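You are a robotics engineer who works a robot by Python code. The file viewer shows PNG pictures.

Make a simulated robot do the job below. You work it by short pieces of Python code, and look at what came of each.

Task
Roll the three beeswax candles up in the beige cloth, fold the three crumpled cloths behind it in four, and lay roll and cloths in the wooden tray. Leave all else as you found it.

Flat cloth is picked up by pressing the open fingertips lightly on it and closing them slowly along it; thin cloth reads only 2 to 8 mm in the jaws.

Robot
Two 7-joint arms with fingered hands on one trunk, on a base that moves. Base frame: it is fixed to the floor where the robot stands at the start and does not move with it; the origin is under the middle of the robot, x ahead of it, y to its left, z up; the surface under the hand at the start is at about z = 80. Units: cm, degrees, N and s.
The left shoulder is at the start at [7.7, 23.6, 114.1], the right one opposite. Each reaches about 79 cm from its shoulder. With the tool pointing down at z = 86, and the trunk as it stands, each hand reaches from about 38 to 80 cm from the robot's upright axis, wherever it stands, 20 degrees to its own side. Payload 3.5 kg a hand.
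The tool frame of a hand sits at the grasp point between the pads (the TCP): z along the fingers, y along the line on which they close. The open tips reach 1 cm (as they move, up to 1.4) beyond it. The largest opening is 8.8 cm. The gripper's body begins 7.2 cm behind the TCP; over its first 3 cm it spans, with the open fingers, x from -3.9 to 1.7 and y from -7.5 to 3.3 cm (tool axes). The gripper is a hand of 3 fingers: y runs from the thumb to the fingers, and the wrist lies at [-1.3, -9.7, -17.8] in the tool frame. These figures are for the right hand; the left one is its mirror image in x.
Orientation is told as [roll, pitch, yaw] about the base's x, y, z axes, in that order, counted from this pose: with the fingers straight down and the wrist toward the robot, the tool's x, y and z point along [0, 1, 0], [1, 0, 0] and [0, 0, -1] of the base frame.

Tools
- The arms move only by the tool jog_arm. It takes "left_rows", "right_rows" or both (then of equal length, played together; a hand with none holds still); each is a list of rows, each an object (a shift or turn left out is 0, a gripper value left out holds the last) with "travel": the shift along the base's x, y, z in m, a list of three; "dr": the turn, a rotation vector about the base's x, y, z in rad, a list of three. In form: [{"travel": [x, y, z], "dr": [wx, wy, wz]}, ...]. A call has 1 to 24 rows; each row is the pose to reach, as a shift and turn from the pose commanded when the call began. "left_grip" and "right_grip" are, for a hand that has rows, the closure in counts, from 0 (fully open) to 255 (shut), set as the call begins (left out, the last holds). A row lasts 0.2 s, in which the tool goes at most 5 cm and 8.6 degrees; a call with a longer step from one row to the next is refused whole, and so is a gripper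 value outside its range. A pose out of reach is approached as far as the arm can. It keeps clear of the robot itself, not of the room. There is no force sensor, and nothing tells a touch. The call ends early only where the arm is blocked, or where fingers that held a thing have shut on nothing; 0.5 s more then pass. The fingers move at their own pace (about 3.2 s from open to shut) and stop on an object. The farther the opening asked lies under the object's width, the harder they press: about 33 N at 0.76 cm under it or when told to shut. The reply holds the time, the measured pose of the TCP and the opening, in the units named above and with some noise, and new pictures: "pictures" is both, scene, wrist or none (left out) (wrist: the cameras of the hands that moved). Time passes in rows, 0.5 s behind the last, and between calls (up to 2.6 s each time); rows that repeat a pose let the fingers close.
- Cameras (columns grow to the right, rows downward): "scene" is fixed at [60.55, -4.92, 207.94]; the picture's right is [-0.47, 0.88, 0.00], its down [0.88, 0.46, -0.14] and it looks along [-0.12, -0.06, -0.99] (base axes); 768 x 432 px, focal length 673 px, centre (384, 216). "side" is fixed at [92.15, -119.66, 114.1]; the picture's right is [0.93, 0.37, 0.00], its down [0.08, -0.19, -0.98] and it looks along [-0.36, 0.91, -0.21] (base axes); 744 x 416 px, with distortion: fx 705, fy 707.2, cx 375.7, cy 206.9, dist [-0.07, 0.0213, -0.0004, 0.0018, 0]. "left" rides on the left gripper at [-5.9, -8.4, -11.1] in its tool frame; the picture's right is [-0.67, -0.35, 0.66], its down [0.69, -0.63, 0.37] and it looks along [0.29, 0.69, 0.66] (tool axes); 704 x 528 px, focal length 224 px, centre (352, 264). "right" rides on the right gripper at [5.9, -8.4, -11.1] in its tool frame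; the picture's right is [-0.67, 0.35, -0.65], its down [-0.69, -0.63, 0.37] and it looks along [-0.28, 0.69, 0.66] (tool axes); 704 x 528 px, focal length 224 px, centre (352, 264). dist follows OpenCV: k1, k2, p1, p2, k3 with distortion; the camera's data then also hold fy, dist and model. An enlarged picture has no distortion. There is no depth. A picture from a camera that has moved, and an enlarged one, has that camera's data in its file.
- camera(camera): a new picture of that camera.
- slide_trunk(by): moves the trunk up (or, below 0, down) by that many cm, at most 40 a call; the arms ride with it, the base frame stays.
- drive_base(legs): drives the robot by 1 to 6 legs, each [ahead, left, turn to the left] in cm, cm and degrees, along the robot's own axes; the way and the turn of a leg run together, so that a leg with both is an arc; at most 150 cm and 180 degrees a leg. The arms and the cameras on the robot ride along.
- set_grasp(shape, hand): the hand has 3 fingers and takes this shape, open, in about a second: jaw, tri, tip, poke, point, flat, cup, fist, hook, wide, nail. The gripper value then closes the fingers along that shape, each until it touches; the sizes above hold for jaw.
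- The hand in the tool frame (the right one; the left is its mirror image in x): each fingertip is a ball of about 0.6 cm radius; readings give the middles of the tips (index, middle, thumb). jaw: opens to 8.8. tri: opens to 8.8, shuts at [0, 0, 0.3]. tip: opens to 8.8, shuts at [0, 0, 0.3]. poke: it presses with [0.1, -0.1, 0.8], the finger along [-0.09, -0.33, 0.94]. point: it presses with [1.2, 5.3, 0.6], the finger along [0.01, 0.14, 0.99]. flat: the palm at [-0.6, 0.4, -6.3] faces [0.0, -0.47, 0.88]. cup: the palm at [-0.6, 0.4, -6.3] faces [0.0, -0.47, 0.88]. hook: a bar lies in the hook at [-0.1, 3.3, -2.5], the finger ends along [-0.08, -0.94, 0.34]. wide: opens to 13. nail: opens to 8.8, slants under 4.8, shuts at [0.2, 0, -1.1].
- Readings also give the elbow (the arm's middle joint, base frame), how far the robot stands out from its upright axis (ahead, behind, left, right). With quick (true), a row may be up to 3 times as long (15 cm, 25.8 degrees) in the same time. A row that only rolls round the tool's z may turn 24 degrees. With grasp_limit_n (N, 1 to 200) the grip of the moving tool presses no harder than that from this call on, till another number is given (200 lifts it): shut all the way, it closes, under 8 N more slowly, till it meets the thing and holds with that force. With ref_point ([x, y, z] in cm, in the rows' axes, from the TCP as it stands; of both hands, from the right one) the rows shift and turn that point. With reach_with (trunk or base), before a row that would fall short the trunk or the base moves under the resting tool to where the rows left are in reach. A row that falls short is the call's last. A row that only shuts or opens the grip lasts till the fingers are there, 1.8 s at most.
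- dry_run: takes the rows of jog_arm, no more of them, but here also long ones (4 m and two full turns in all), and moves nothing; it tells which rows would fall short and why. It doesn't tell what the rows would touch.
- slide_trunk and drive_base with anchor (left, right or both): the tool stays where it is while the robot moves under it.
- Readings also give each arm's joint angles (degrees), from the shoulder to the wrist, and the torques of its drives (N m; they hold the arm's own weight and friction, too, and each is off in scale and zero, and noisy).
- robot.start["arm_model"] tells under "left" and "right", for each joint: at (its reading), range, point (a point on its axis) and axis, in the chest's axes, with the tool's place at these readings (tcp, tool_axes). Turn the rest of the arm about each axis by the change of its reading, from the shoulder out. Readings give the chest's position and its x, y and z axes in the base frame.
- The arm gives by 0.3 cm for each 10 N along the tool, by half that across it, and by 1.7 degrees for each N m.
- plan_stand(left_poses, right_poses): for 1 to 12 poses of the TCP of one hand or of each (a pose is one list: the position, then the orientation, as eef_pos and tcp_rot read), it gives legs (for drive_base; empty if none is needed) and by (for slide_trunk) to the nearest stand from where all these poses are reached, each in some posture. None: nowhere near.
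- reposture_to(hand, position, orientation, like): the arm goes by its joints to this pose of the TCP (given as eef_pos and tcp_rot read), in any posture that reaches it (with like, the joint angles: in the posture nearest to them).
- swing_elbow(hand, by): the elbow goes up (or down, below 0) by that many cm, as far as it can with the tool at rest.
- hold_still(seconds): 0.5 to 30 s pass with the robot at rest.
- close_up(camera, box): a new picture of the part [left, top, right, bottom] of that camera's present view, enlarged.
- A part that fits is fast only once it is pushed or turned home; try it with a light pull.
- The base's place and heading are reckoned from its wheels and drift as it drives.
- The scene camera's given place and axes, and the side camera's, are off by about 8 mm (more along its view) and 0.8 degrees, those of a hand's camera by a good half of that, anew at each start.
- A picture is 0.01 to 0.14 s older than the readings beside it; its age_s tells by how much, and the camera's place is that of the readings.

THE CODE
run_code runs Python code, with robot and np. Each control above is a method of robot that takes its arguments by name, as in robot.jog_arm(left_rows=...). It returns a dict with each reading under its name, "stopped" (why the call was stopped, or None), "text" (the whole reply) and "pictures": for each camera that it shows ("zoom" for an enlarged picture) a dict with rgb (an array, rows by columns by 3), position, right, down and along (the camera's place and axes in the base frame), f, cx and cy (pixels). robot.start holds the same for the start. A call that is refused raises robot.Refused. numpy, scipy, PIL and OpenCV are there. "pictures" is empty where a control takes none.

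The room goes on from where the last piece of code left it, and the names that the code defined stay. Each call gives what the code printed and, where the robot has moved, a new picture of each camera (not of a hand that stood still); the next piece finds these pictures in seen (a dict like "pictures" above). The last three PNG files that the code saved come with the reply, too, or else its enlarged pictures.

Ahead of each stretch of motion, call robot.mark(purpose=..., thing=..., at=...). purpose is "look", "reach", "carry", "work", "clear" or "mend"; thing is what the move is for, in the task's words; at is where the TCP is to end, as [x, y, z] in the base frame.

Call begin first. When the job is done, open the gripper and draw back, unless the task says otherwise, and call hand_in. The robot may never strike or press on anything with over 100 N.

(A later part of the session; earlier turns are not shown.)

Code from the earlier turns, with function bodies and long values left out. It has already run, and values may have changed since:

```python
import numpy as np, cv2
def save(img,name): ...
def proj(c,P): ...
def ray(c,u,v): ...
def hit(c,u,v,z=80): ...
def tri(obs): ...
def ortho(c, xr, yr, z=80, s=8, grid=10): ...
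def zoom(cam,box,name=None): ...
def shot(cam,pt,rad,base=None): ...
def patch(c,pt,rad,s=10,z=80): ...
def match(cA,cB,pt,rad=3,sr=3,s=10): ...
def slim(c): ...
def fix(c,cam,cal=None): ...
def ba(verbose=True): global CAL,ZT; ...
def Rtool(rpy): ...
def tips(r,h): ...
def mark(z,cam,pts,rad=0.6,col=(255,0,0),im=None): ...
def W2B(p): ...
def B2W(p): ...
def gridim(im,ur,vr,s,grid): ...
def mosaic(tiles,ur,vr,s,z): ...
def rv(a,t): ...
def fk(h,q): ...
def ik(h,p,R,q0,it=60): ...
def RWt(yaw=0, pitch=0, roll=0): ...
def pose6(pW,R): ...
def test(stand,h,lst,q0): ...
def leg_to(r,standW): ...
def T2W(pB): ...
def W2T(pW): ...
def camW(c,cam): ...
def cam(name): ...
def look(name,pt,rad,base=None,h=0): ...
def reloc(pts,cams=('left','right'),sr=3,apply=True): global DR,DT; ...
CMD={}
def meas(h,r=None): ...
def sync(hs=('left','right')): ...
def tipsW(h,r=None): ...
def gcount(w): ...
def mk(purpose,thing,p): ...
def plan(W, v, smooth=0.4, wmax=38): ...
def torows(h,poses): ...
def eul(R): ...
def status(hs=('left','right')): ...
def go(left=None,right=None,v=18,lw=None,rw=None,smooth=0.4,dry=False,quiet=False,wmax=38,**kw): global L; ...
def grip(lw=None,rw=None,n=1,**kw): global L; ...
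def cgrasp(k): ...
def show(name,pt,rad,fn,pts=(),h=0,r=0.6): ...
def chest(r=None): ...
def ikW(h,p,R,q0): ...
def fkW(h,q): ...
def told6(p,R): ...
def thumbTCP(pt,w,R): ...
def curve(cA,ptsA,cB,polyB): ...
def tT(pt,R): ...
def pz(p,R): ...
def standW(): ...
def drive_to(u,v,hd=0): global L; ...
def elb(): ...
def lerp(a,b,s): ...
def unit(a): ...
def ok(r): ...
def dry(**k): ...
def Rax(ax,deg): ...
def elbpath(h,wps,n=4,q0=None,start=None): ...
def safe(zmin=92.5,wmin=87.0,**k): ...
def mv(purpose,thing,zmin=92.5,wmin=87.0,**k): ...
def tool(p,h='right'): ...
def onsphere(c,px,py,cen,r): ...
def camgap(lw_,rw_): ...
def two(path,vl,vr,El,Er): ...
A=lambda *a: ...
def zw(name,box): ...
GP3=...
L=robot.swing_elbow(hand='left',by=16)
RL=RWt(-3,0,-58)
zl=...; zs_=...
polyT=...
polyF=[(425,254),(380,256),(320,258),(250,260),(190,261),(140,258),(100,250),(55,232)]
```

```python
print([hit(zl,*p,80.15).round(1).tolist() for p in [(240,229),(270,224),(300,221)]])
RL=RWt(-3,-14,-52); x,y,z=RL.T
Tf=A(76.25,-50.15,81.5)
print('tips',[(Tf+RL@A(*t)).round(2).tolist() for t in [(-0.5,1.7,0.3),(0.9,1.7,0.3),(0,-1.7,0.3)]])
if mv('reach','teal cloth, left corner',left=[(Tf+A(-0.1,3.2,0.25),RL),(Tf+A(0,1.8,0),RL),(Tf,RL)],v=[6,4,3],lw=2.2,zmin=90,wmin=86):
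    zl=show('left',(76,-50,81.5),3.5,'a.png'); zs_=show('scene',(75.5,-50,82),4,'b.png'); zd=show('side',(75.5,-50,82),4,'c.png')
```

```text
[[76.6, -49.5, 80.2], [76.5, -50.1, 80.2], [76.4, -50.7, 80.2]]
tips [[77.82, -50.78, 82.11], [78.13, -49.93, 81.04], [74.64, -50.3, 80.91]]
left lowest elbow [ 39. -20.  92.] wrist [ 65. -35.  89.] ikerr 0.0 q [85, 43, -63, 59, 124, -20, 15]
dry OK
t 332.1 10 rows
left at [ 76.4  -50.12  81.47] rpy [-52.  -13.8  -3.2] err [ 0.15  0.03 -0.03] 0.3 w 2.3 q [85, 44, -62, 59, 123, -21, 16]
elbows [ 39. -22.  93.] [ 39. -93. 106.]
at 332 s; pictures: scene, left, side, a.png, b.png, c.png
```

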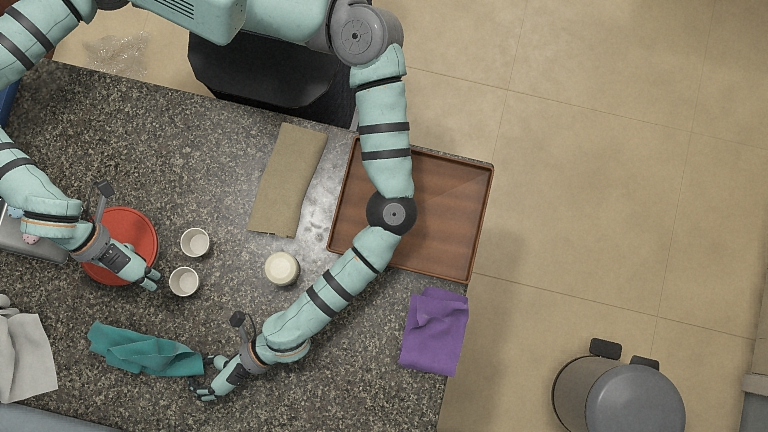

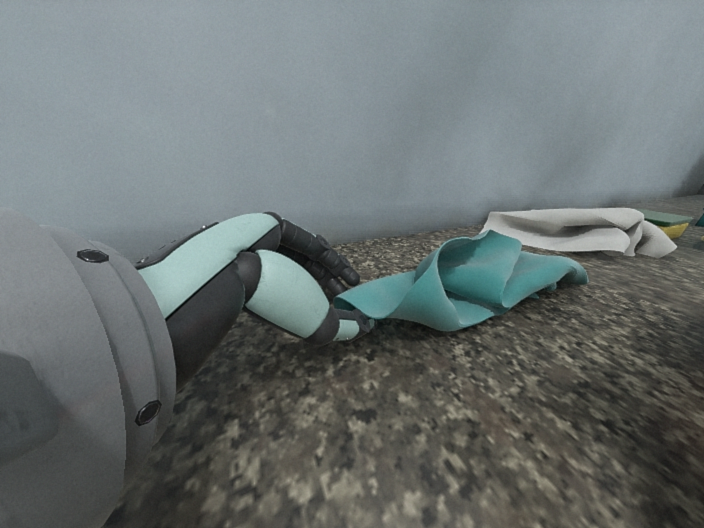

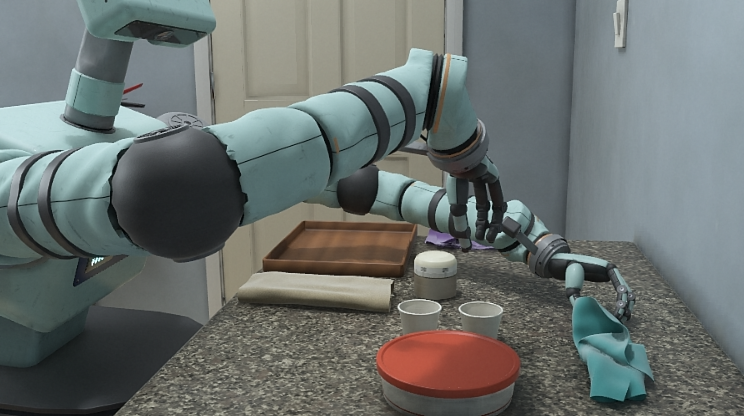

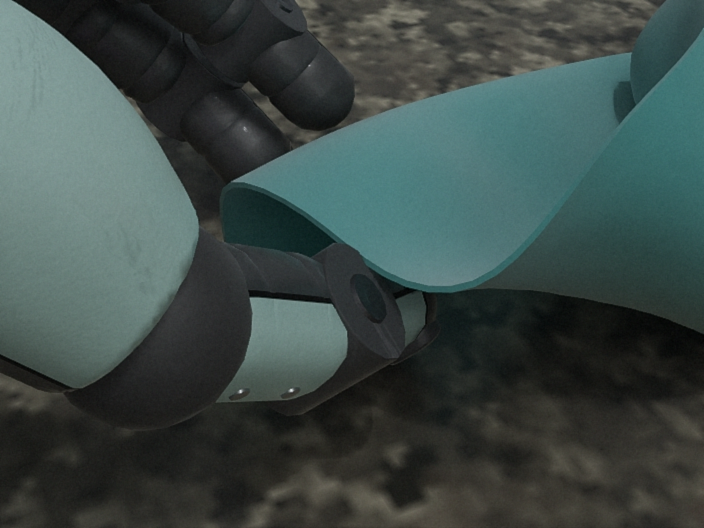

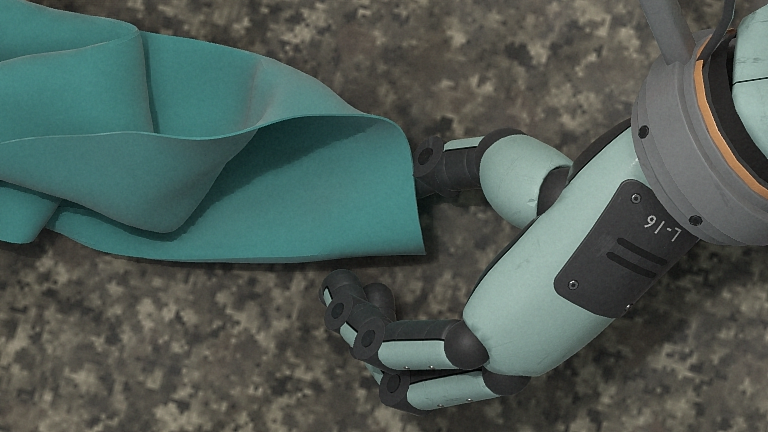

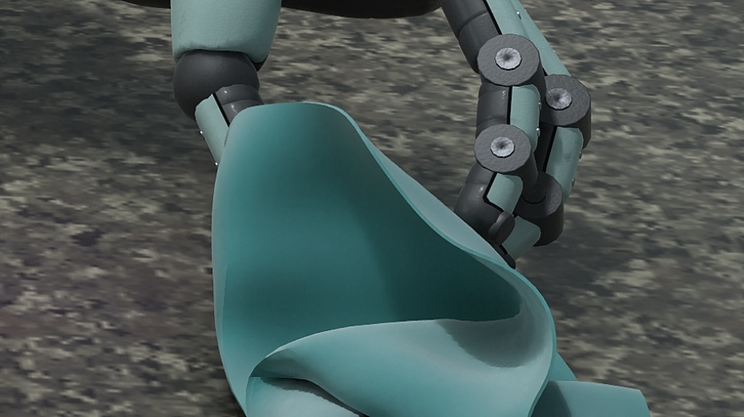

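```python
Tc=A(76.25,-50.35,81.6)
mk('reach','teal cloth, left corner',Tc)
go(left=[(Tc,RL)],v=[('t',1.2)],lw=0,grasp_limit_n=16)
zl0=show('left',Tc,3.5,'a.png')
lw_=[(A(76,-50.8,86),RWt(-3,-14,-48)),(A(75,-53,92),RWt(0,-18,-35))]
if mv('work','teal cloth: lift it by the corner',left=lw_,v=[6,9],zmin=90,wmin=86):
    zl=show('left',(75,-56,87),8,'b.png'); zd=show('side',(76,-60,86),9,'c.png')
```

```text
t 335.8 8 rows
left at [ 76.35 -50.35  81.69] rpy [-52.1 -13.8  -3.1] err [0.1  0.   0.09] 0.3 w 0.0 q [85, 44, -62, 60, 123, -21, 17]
left lowest elbow [ 40. -22.  94.] wrist [ 65. -35.  90.] ikerr 0.0 q [141, 36, -145, 75, 132, 11, 50]
dry OK
t 338.9 10 rows
left at [ 75.1  -53.03  92.03] rpy [-34.9 -17.7  -0. ] err [ 0.1  -0.03  0.03] 0.3 w 0.0 q [143, 35, -148, 76, 126, 12, 58]
elbows [ 38. -32. 117.] [ 39. -93. 106.]
at 339 s; pictures: scene, left, side, a.png, b.png, c.png
```

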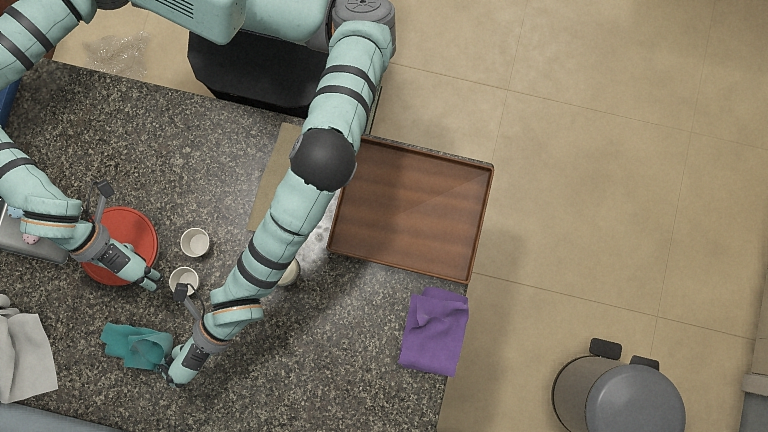

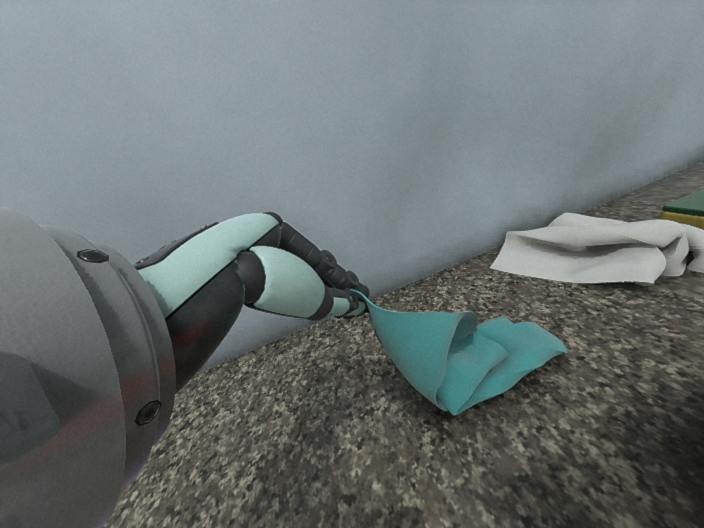

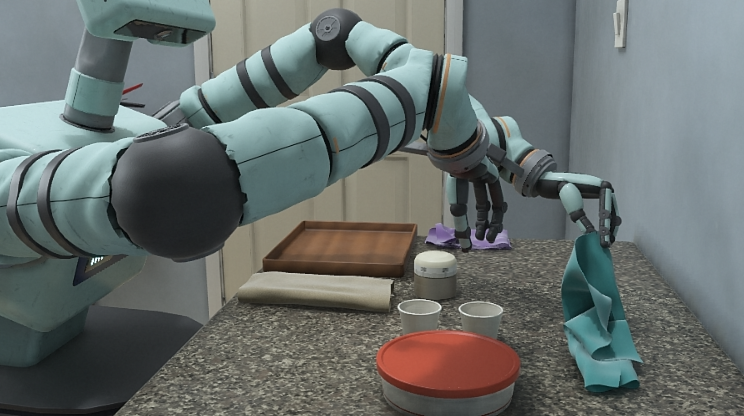

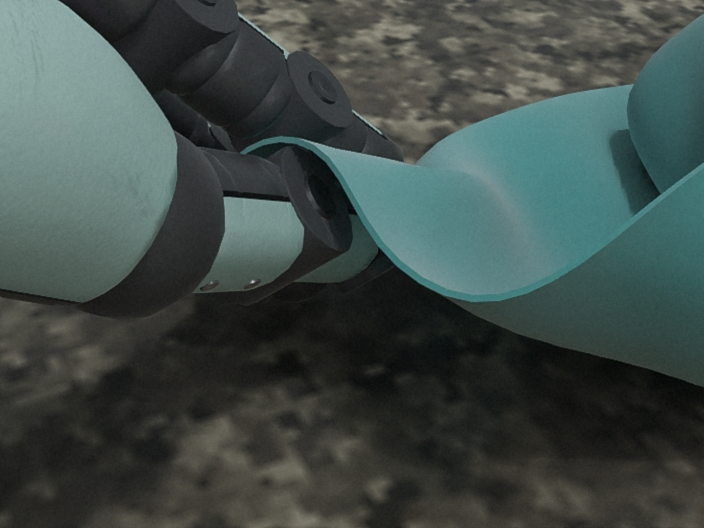

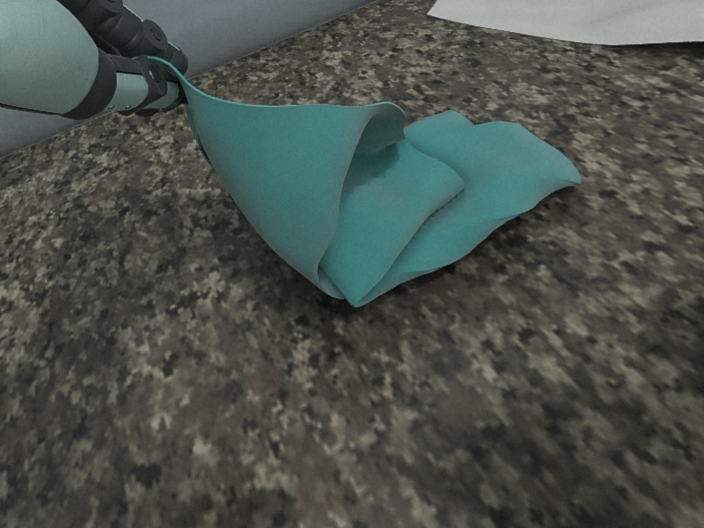

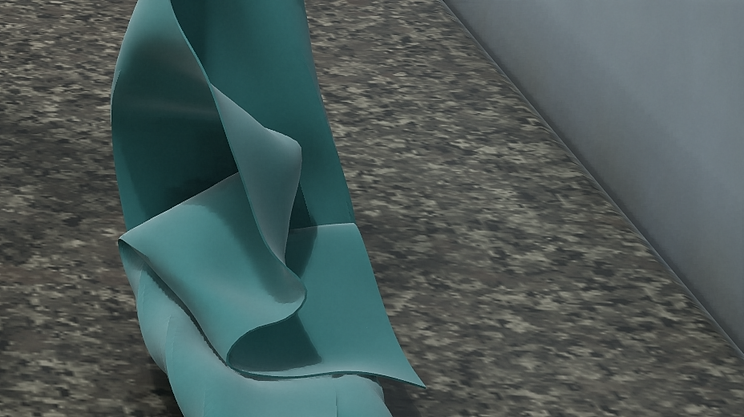

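```python
lw_=[(A(74,-56,102),RWt(-5,-38,-22)),(A(72,-56,110),RWt(-10,-45,-5)),(A(70,-54,116),RWt(-10,-42,12))]
rw_=[(A(59,-66,97),RWt(40,-25,10)),(A(58,-71,98),RWt(22,-35,35)),(A(57,-72,98),RWt(30,-10,68))]
print(camgap(lw_,rw_))
if mv('work','teal cloth: lift it till it hangs',left=lw_,right=rw_,v=12,zmin=92,wmin=92):
    zs_=show('scene',(70,-56,98),10,'a.png'); zd=show('side',(70,-56,98),18,'c.png'); zr=show('right',(70,-55,98),12,'b.png')
```

```text
[(20.0, 13.2, 27.0), (24.2, 19.2, 31.4), (27.1, 23.7, 34.9)]
left lowest elbow [ 38. -32. 118.] wrist [ 60. -43. 104.] ikerr 38.8 q [168, 34, -136, 81, 81, -47, 104]
right lowest elbow [  31. -103.   95.] wrist [ 56. -92. 102.] ikerr 0.0 q [68, 69, -31, 88, 162, -65, 22]
dry left hand would fall short: row 5, 6, 7, 8, 9, 10, 11, 12, 13, 14, 15, 16 (row 5: joint 3, 5 at its end (1 is at the shoulder); short by 2.5 cm and 5.0 degrees; another p
NOT MOVED
at 339 s; pictures: scene, side
```

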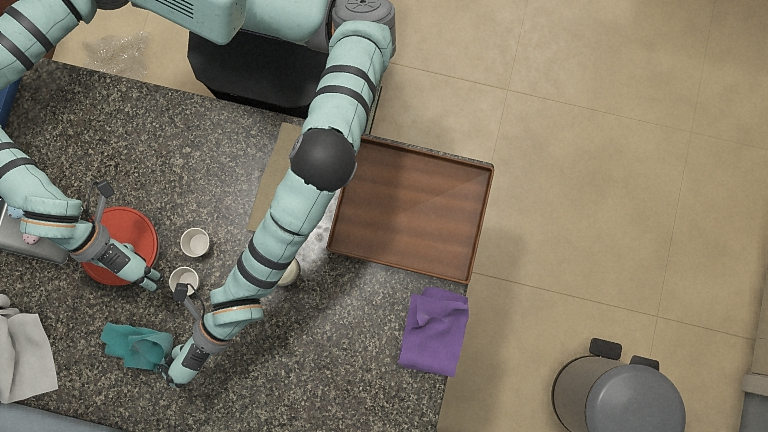

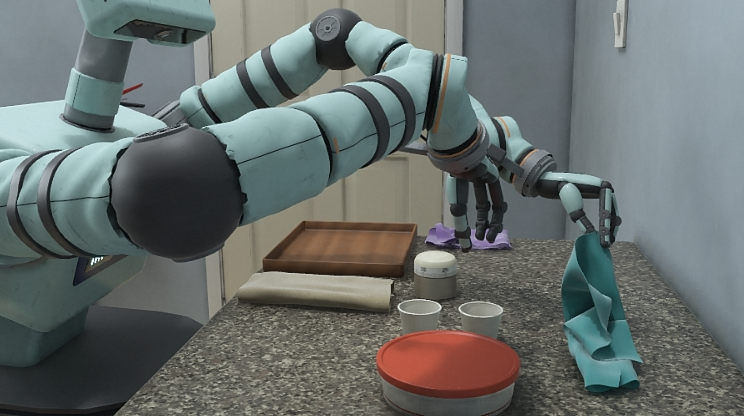

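```python
lw_=[(A(74,-55,100),RWt(-5,-15,-12)),(A(72,-55,108),RWt(-10,-22,3)),(A(70,-54,116),RWt(-10,-40,12))]
rw_=[(A(59,-66,97),RWt(50,-10,3)),(A(58,-71,99),RWt(40,-15,8)),(A(57,-74,100),RWt(30,-20,12))]
if mv('work','teal cloth: lift it till it hangs',left=lw_,right=rw_,v=12,zmin=92,wmin=92):
    zs_=show('scene',(70,-56,98),10,'a.png'); zd=show('side',(70,-56,98),18,'c.png'); zr=show('right',(70,-55,98),12,'b.png')
```

```text
left lowest elbow [ 38. -33. 118.] wrist [ 61. -44. 106.] ikerr 1.5 q [168, 34, -136, 79, 85, -46, 99]
right lowest elbow [ 38. -95. 106.] wrist [ 55. -72. 111.] ikerr 0.0 q [97, 90, -57, 114, 109, -49, 38]
dry OK
t 343.0 13 rows
left at [ 70.01 -53.99 115.99] rpy [ 12.1 -39.7 -10.1] err [ 0.01  0.01 -0.01] 0.3 w 0.0 q [160, 41, -121, 80, 81, -58, 97]
right at [ 56.99 -74.01 100.  ] rpy [ 11.8 -20.   30.3] err [-0.01 -0.01 -0.  ] 0.3 w 2.38 q [99, 90, -59, 114, 109, -48, 38]
elbows [ 31. -32. 125.] [  26. -105.  108.]
at 344 s; pictures: scene, right, left, side, a.png, c.png, b.png
```

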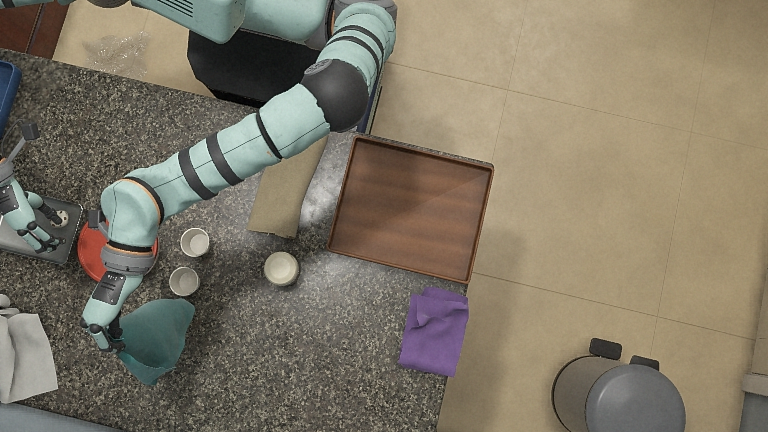

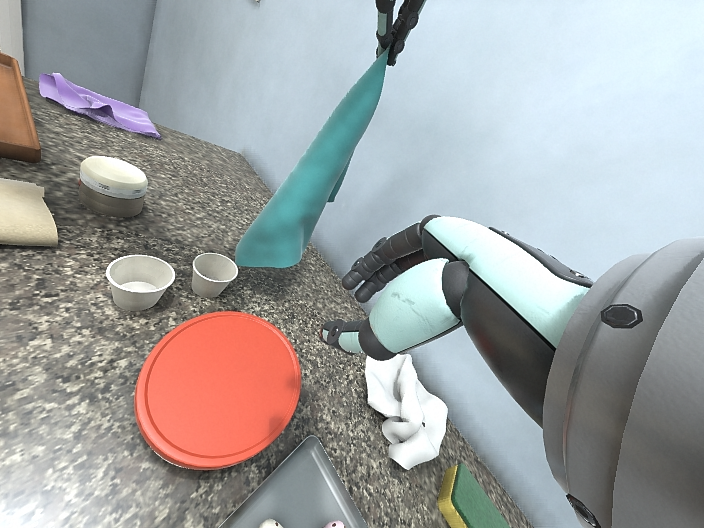

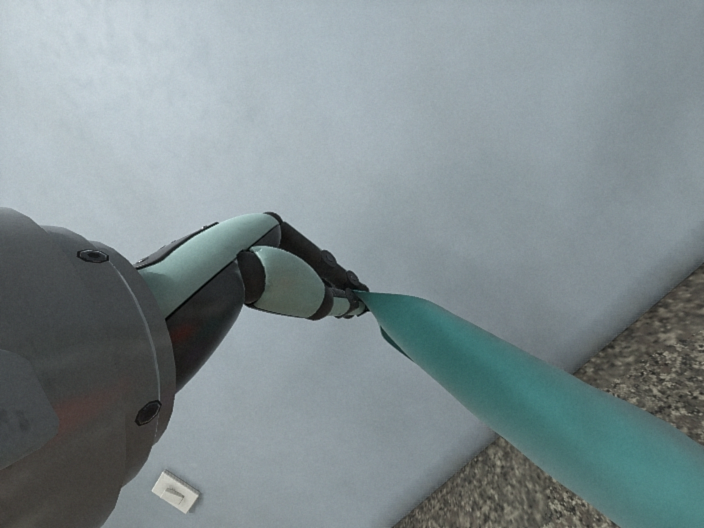

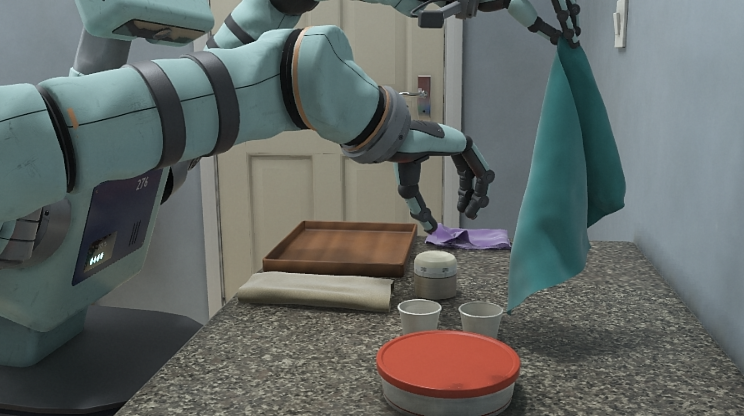

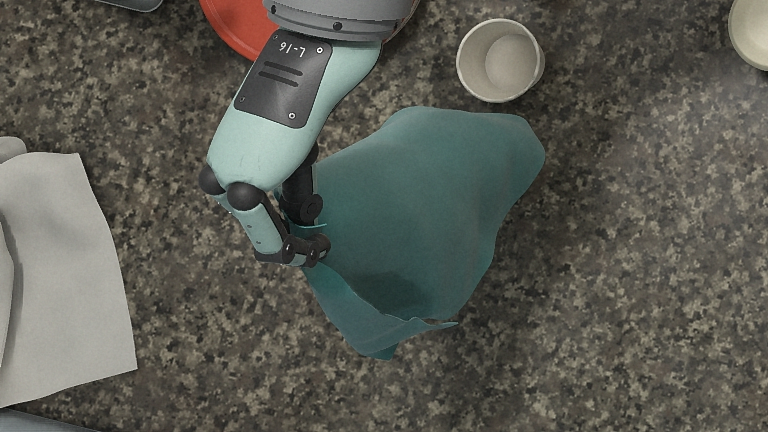

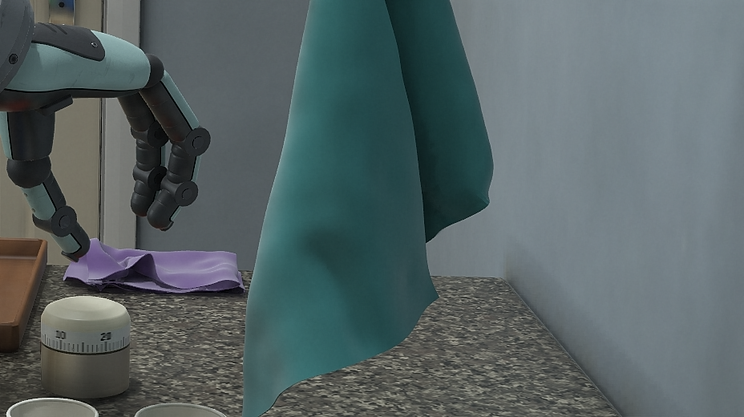

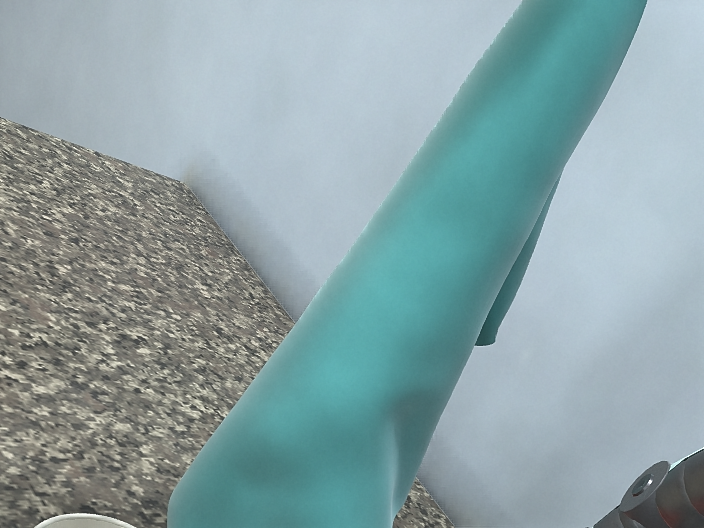

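```python
zr=show('right',(68,-56,89),8,'a.png'); zd=show('side',(70,-56,92),10,'b.png'); zs_=show('scene',(70,-55,92),8,'c.png')
```

```text
at 347 s; pictures: a.png, b.png, c.png
```

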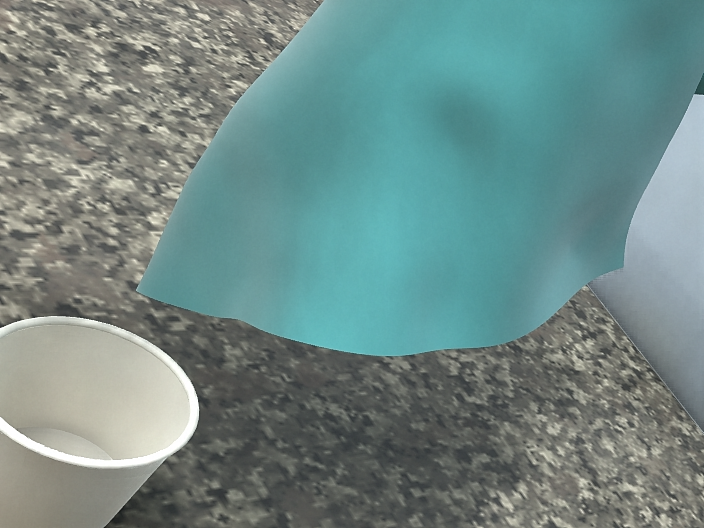

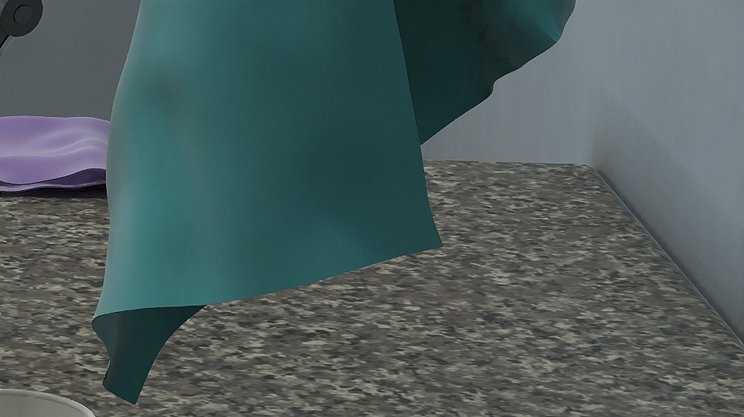

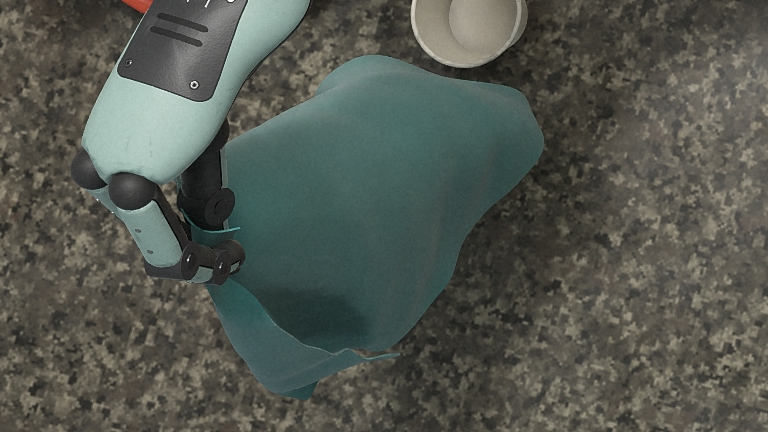

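```python
C2,e=tri([(zd,442,246),(zr,623,268)]); print('C2',C2.round(1),e,np.linalg.norm(C2-meas('left')[0]).round(1))
C3,e=tri([(zd,135,404),(zr,137,290)]); print('C3',C3.round(1),e,np.linalg.norm(C3-meas('left')[0]).round(1))
curve(zd,[(400,255),(340,273),(270,293),(200,305),(130,310),(95,318)],zr,[(623,268),(590,282),(560,312),(520,337),(470,348),(400,355),(330,348),(240,320),(190,311),(137,290)])
curve(zd,[(432,210),(421,150),(410,80),(397,10)],zr,[(623,268),(626,235),(640,200),(665,155),(693,95),(704,75)])
```

```text
C2 [ 73.1 -59.7  91.7] [0.15, 0.15] 25.1
C3 [ 64.6 -51.2  82.9] [0.28, 0.28] 33.7
(400, 255) [ 71.85 -59.85  91.27] [0.01, 0.01]
(340, 273) [ 70.01 -60.77  90.94] [0.01, 0.01]
(270, 293) [ 67.96 -61.17  90.35] [0.01, 0.01]
(200, 305) [ 65.96 -60.93  89.82] [0.01, 0.01]
(130, 310) [ 63.95 -60.37  89.42] [0.01, 0.01]
(95, 318) [ 62.97 -58.96  88.66] [0.01, 0.01]
(432, 210) [ 72.74 -59.6   92.63] [0.0, 0.0]
(421, 150) [ 72.38 -59.27  94.39] [0.0, 0.0]
(410, 80) [ 71.94 -59.29  96.53] [0.01, 0.01]
(397, 10) [ 71.45 -59.25  98.63] [0.0, 0.0]
at 347 s; pictures: none, as the robot has not moved
```

```python
mk('carry','teal cloth',(70,-54,126))
L=robot.slide_trunk(by=10); print(L['stopped']); sync(); status(); elb(); print(L['trunk travel left (down, up)'])
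assert not L['stopped'] and meas('left')[0][2]>124
mk('carry','teal cloth',(53,-62,126))
drive_to(-18,-64,0)
GP4=[(30,-56),(37,-56),(44,-56),(30,-64),(37,-64),(44,-64),(30,-71),(37,-71),(44,-71),(30,-80),(38,-80),(45,-81),(30,-90),(38,-90),(45,-90),(53,-48),(61,-48),(67,-53),(68,-62),(84,-58),(68,-78)]
reloc(GP4); sync(); status(); elb(); print(standW())
```

```text
None
left at [ 70.29 -53.95 125.7 ] rpy [ 12.3 -39.7 -10. ] err [0. 0. 0.] 0.0 w 0.0 q [118, 36, -71, 69, 61, -79, 80]
right at [ 57.16 -74.   109.79] rpy [ 12.2 -19.8  29.8] err [0. 0. 0.] 0.0 w 2.38 q [77, 75, -44, 104, 105, -57, 36]
elbows [ 35. -30. 125.] [  25. -104.  114.]
[-19.6, 25.9]
[-17.010428974444594, -8.068184844921577, 0.5132025071759903]
None 351.3 (array([-17.67678029, -63.97120783]), np.float64(0.18679749282400904))
right (30, -71) 0.95 [0.02 0.33]
right (37, -71) 0.96 [0.02 0.33]
right (44, -71) 0.93 [0.05 0.35]
right (38, -80) 0.95 [0.03 0.31]
right (45, -81) 0.97 [0.03 0.32]
right (45, -90) 0.91 [0.04 0.31]
right (53, -48) 0.91 [0.03 0.36]
right (61, -48) 0.66 [0.06 0.39]
right (68, -62) 0.9 [0.05 0.37]
right (84, -58) 0.97 [0.07 0.39]
turn 0.036855121669388695 res [0.03425432 0.03433538] 0.02081867827560274
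left at [ 53.41 -61.08 126.  ] rpy [ 12.4 -39.8  -9.6] err [0. 0. 0.] 0.0 w 0.0 q [119, 37, -71, 69, 61, -79, 80]
right at [ 40.53 -81.23 109.99] rpy [ 12.  -19.9  30.3] err [0. 0. 0.] 0.0 w 2.38 q [77, 75, -44, 104, 105, -57, 36]
elbows [ 18. -38. 125.] [   9. -111.  115.]
(array([-17.63965298, -63.67022482]), np.float64(0.2236526144933979))
at 353 s; pictures: scene, right, left, side, 1117_zoom.png, 1118_zoom.png, 1119_zoom.png
```

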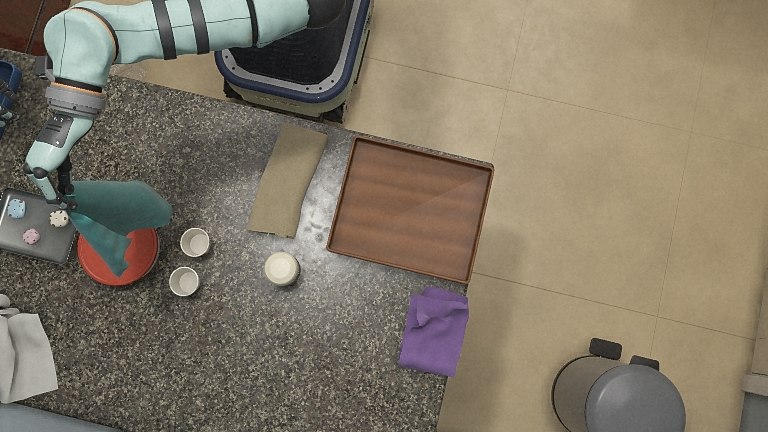

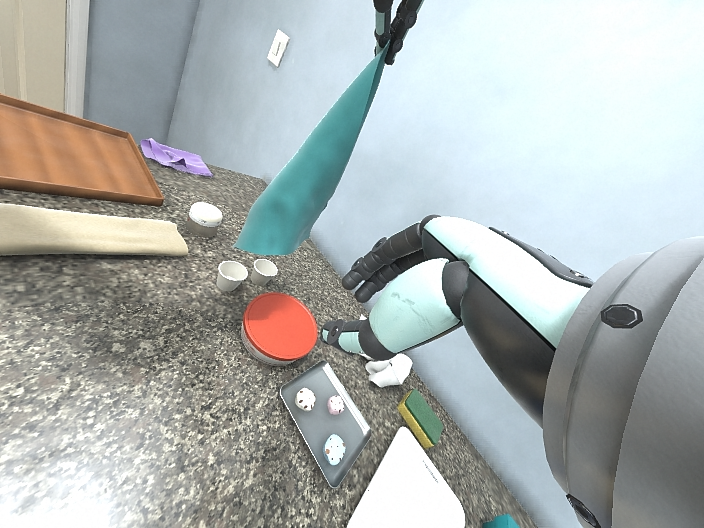

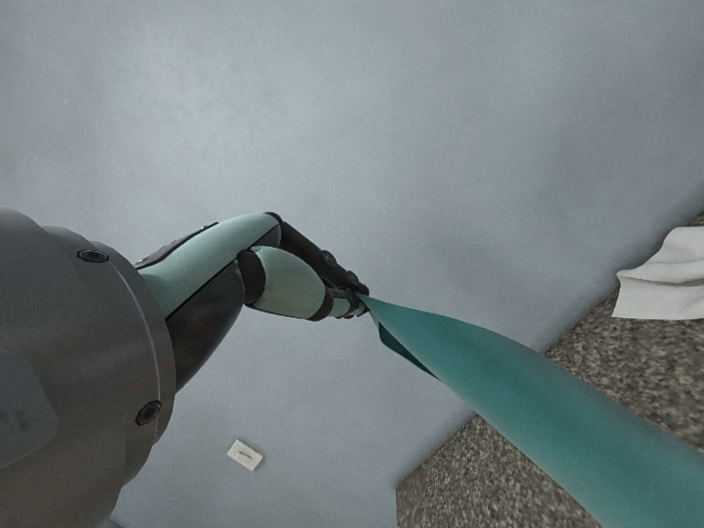

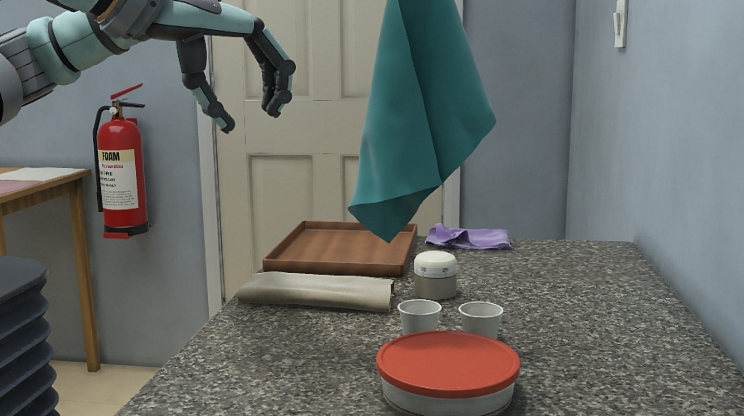

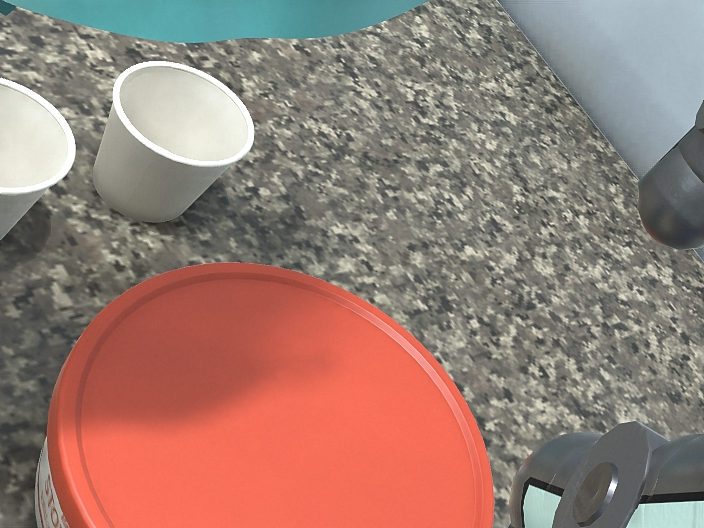

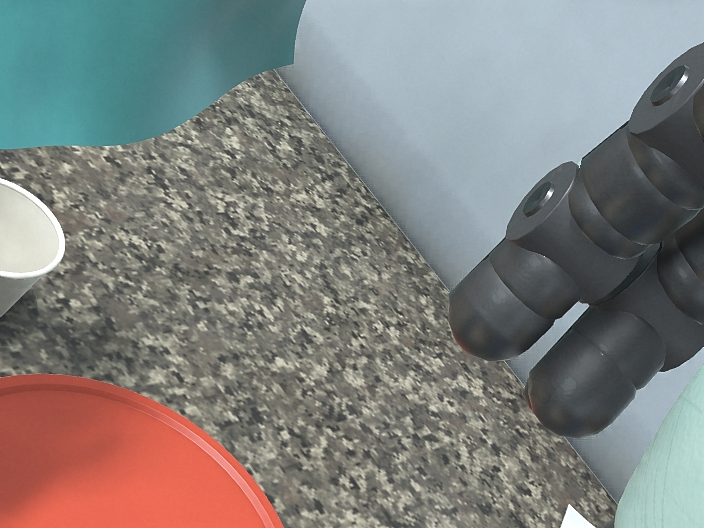

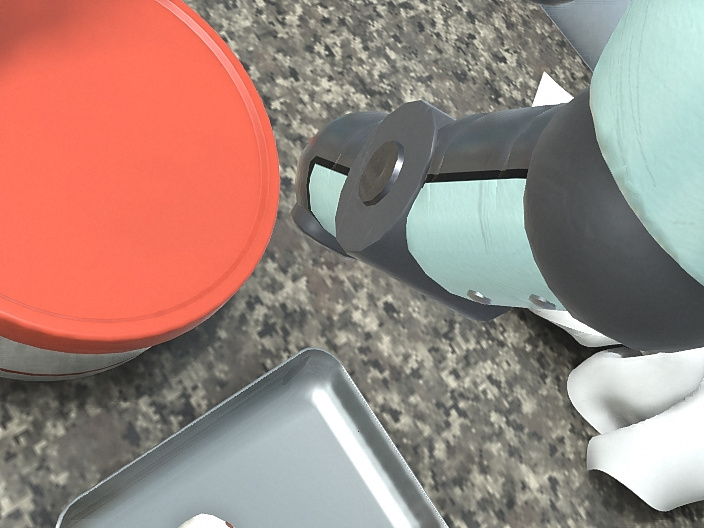

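```python
pl0=CMD['left'][0].copy(); pl1=A(43,-55,122)
for yl in (-55,-70):
    lw_=[(lerp(pl0,pl1,s),RWt(-10+(yl+10)*s,-40,12)) for s in (0.33,0.66,1.0)]
    safe(left=lw_,v=12)
for a,b,c in [((25,-35,25),(32,-15,60),(35,-8,85)),((15,-35,30),(25,-15,55),(35,-8,85)),((10,-25,35),(25,-5,55),(35,-5,85)),((5,-15,30),(20,0,50),(35,-5,85)),((20,-45,20),(35,-30,60),(35,-8,85))]:
    rw_=[(A(41,-77,106),RWt(*a)),(A(43,-72,102),RWt(*b)),(A(44.5,-68,99.5),RWt(*c))]
    safe(right=rw_,v=12)
```

```text
left lowest elbow [ 12. -20. 121.] wrist [ 30. -41. 129.] ikerr 0.0 q [102, 70, -63, 99, 96, -33, 18]
dry OK
left lowest elbow [ 14. -22. 117.] wrist [ 34. -38. 129.] ikerr 0.0 q [92, 64, -49, 87, 130, -45, -19]
dry OK
right lowest elbow [ 18. -92. 101.] wrist [ 47. -88.  98.] ikerr 0.0 q [71, 25, -27, 35, 162, -90, 16]
dry OK
right lowest elbow [ 18. -92. 101.] wrist [ 47. -88.  98.] ikerr 0.0 q [71, 25, -27, 35, 162, -90, 16]
dry OK
right lowest elbow [ 18. -93. 101.] wrist [ 47. -88.  99.] ikerr 0.0 q [72, 26, -30, 36, 162, -89, 19]
dry OK
right lowest elbow [ 18. -93. 101.] wrist [ 47. -88.  99.] ikerr 0.0 q [72, 26, -30, 36, 162, -89, 19]
dry OK
right lowest elbow [   8. -111.  104.] wrist [ 47. -88.  98.] ikerr 0.0 q [95, 32, -121, 35, 23, 92, 115]
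dry OK
at 356 s; pictures: scene, side
```

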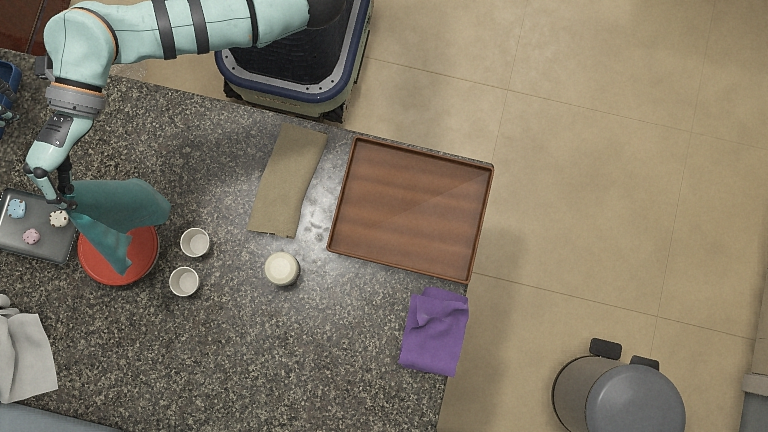

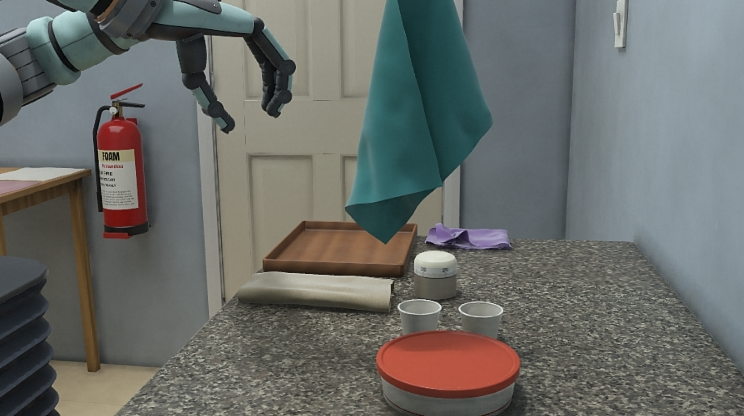

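```python
pl1=A(41,-55,123)
lw_=[(lerp(pl0,pl1,s),RWt(-10-60*s,-40,12)) for s in (0.33,0.66,1.0)]
rw_=[(A(40,-78,107),RWt(28,-15,30)),(A(41,-73,103),RWt(28,-8,58)),(A(42,-69,100.2),RWt(28,-3,85))]
if mv('reach','teal cloth, second corner',left=lw_,right=rw_,v=[('t',1.2)]*3,rw=3.2):
    robot.hold_still(seconds=2)
    zr=show('right',(37.6,-60.5,99),6,'a.png'); zs_=show('scene',(39,-59,99),8,'c.png'); zd=show('side',(39,-60,100),9,'b.png')
```

```text
left lowest elbow [ 13. -21. 118.] wrist [ 32. -38. 130.] ikerr 0.0 q [93, 67, -49, 92, 129, -44, -15]
right lowest elbow [  15. -100.   99.] wrist [ 42. -89. 100.] ikerr 0.0 q [61, 38, -35, 65, 157, -65, 20]
dry OK
t 360.8 20 rows
left at [ 40.97 -55.   122.94] rpy [ 11.8 -40.1 -69.8] err [-0.03  0.   -0.06] 0.2 w 0.0 q [93, 67, -48, 93, 128, -44, -13]
right at [ 42.01 -68.96 100.2 ] rpy [84.7 -3.1 28. ] err [ 0.01  0.04 -0.  ] 0.3 w 3.0 q [58, 32, -22, 66, 144, -71, 29]
elbows [ 13. -20. 118.] [ 14. -98.  96.]
at 364 s; pictures: scene, right, left, side, a.png, c.png, b.png
```

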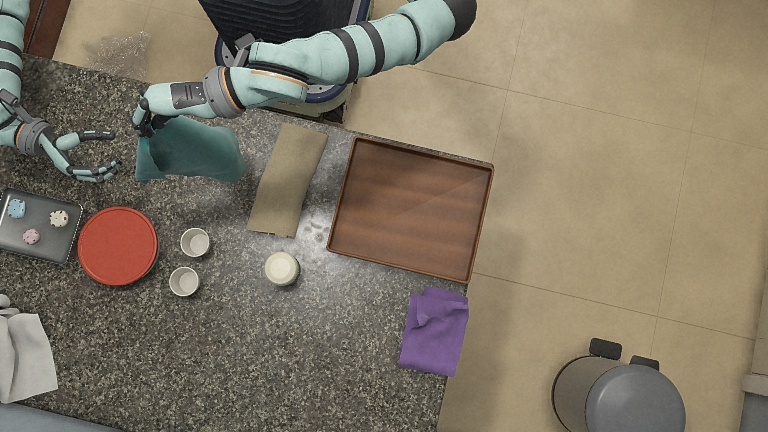

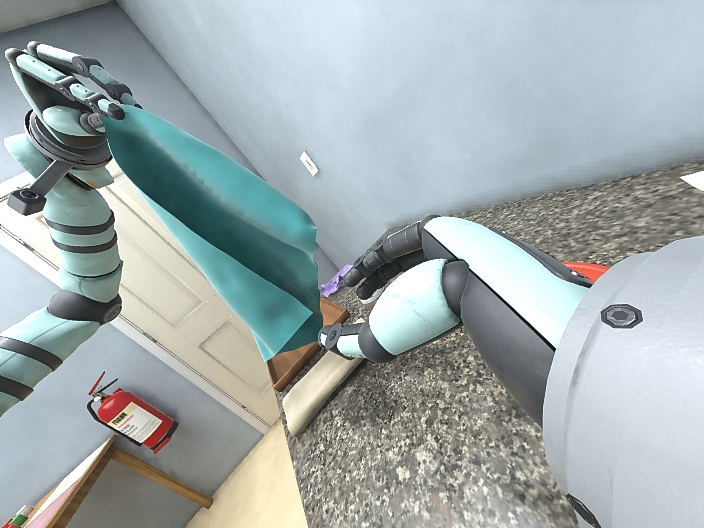

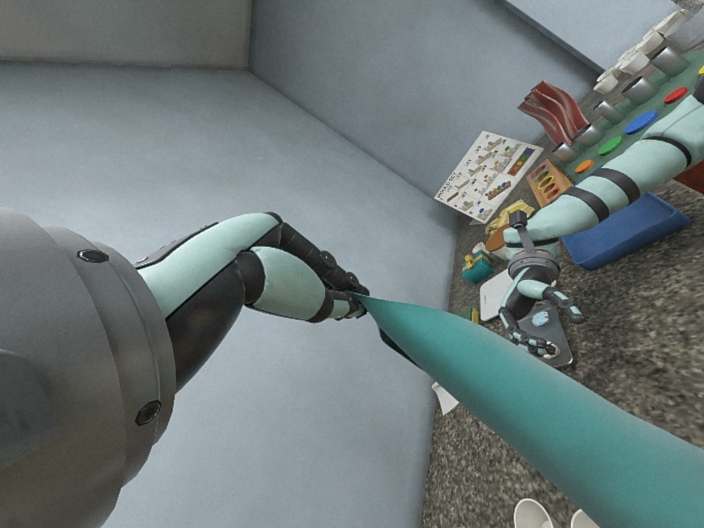

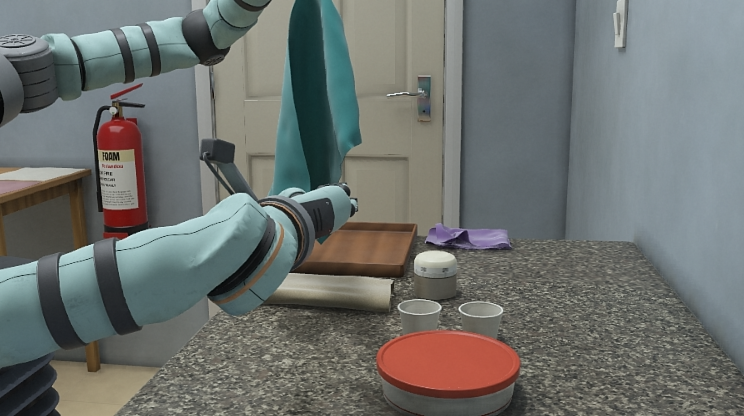

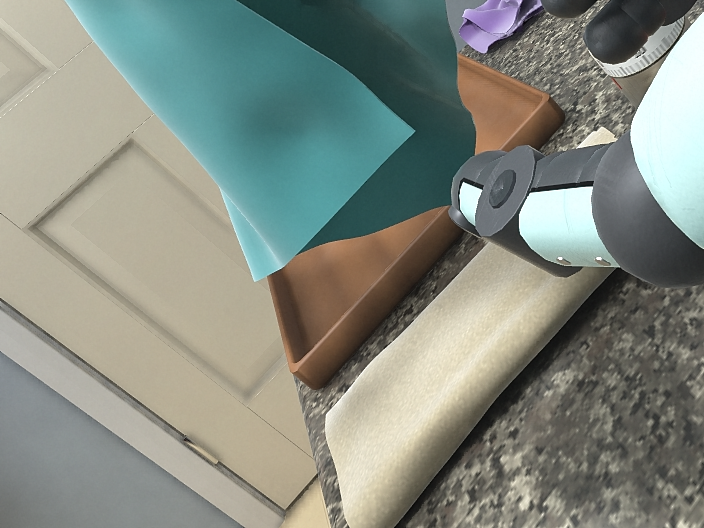

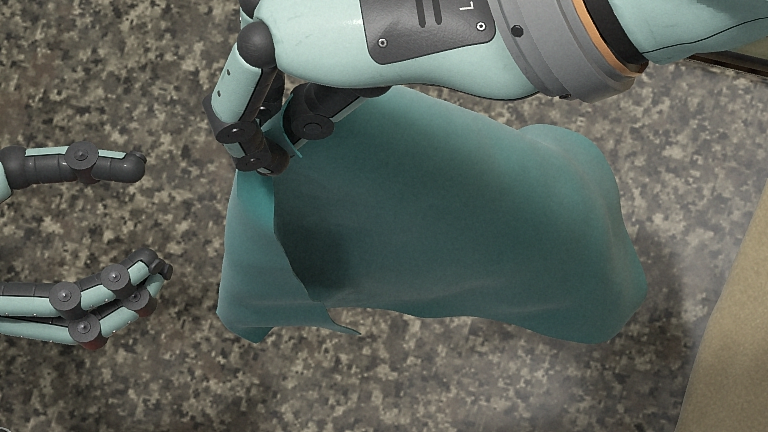

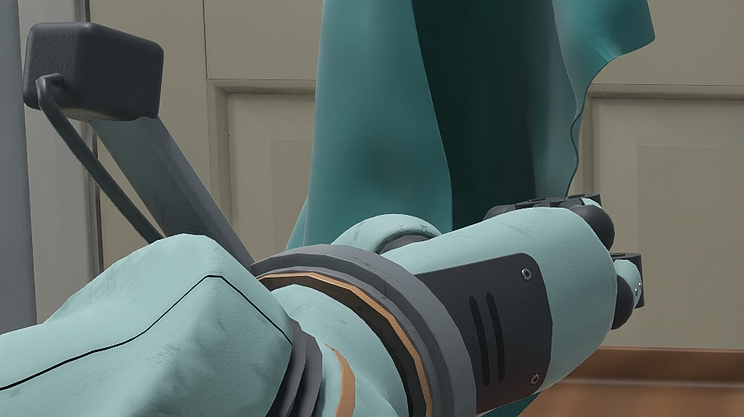

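```python
zr=show('right',(38,-60,101),5.5,'a.png'); zd=show('side',(39,-60,101),7,'b.png'); print(L['time_s'])
```

```text
360.8
at 364 s; pictures: a.png, b.png
```

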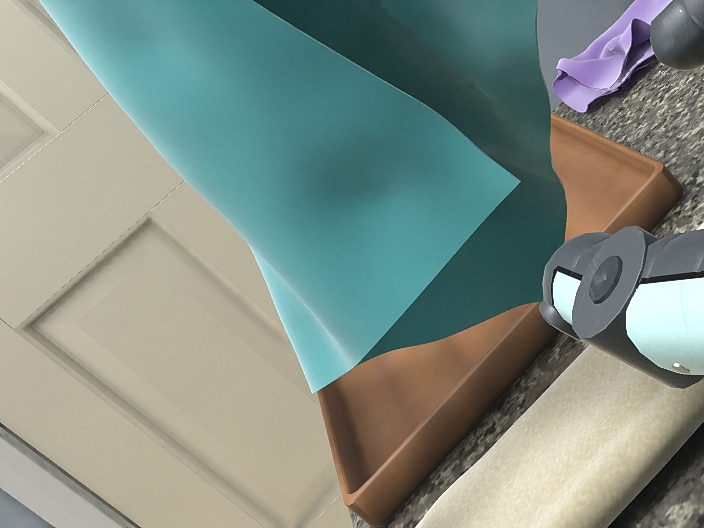

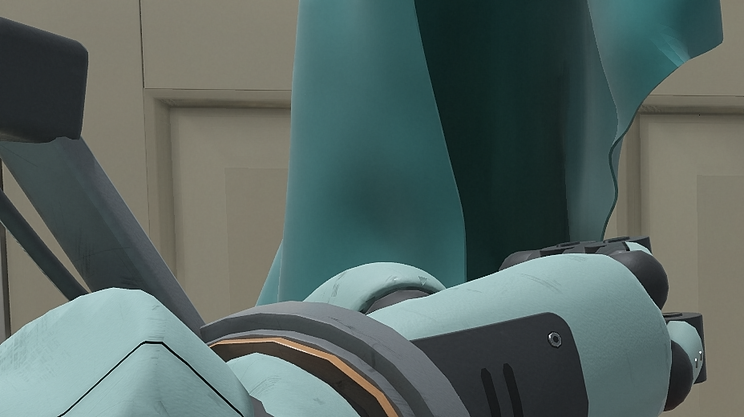

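```python
polyD=[(413,0),(424,50),(440,120),(455,180),(465,225),(467,275),(470,330)]
curve(zr,[(270,10),(330,48),(380,78),(435,110),(480,148),(521,181)],zd,polyD)
o=zr['position']; d=ray(zr,521,181)
for t in np.arange(16,23,1.0):
    p=o+t*d; print(t,p.round(1),np.linalg.norm(p-meas('left')[0]).round(1),np.round(proj(zd,p)))
for px in [(480,226),(440,270),(400,315),(360,360)]:
    print([hit(zr,*px,z).round(1).tolist() for z in (98,97,96)])
```

```text
(270, 10) [ 39.47 -59.21 104.69] [0.0, 0.0]
(330, 48) [ 39.8  -59.35 103.23] [0.0, 0.0]
(380, 78) [ 40.11 -59.53 102.01] [0.01, 0.01]
(435, 110) [ 40.48 -59.79 100.64] [0.0, 0.0]
(480, 148) [ 40.6  -60.1   99.33] [0.0, 0.0]
(521, 181) [ 40.73 -60.52  98.2 ] [0.0, 0.0]
16.0 [ 40.3 -67.5 100.8] 25.4 [372. 274.]
17.0 [ 40.4 -66.5 100.4] 25.3 [386. 282.]
18.0 [ 40.4 -65.6 100.1] 25.2 [400. 289.]
19.0 [ 40.5 -64.7  99.7] 25.1 [414. 297.]
20.0 [ 40.5 -63.7  99.4] 25.1 [427. 304.]
21.0 [ 40.6 -62.8  99. ] 25.1 [440. 312.]
22.0 [ 40.6 -61.8  98.7] 25.2 [452. 319.]
[[39.4, -60.2, 98.0], [39.4, -57.5, 97.0], [39.4, -54.9, 96.0]]
[[38.1, -60.3, 98.0], [38.0, -57.7, 97.0], [37.8, -55.0, 96.0]]
[[36.9, -60.5, 98.0], [36.6, -57.9, 97.0], [36.3, -55.3, 96.0]]
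[[35.7, -60.7, 98.0], [35.3, -58.1, 97.0], [34.9, -55.5, 96.0]]
at 364 s; pictures: none, as the robot has not moved
```

```python
Rg=RWt(38,0,72); Tf=A(39.15,-59.1,99.7); dd=A(-0.84,0.54,0)
rw_=[(Tf-4.5*dd+A(-0.3,-0.5,0.3),Rg),(Tf,Rg)]
if mv('reach','teal cloth, second corner',right=rw_,v=[8,5],zmin=92):
    zr=show('right',Tf,3.5,'a.png'); zd=show('side',Tf,5,'b.png')
```

```text
right lowest elbow [ 16. -96.  97.] wrist [ 43. -88. 101.] ikerr 0.0 q [68, 26, -33, 65, 135, -72, 33]
dry OK
t 366.8 11 rows
right at [ 39.17 -59.01  99.73] rpy [72.  -0.1 37.9] err [0.02 0.09 0.03] 0.1 w 3.0 q [67, 26, -32, 66, 134, -72, 34]
elbows [ 13. -20. 118.] [ 17. -93.  99.]
at 367 s; pictures: scene, right, side, a.png, b.png
```

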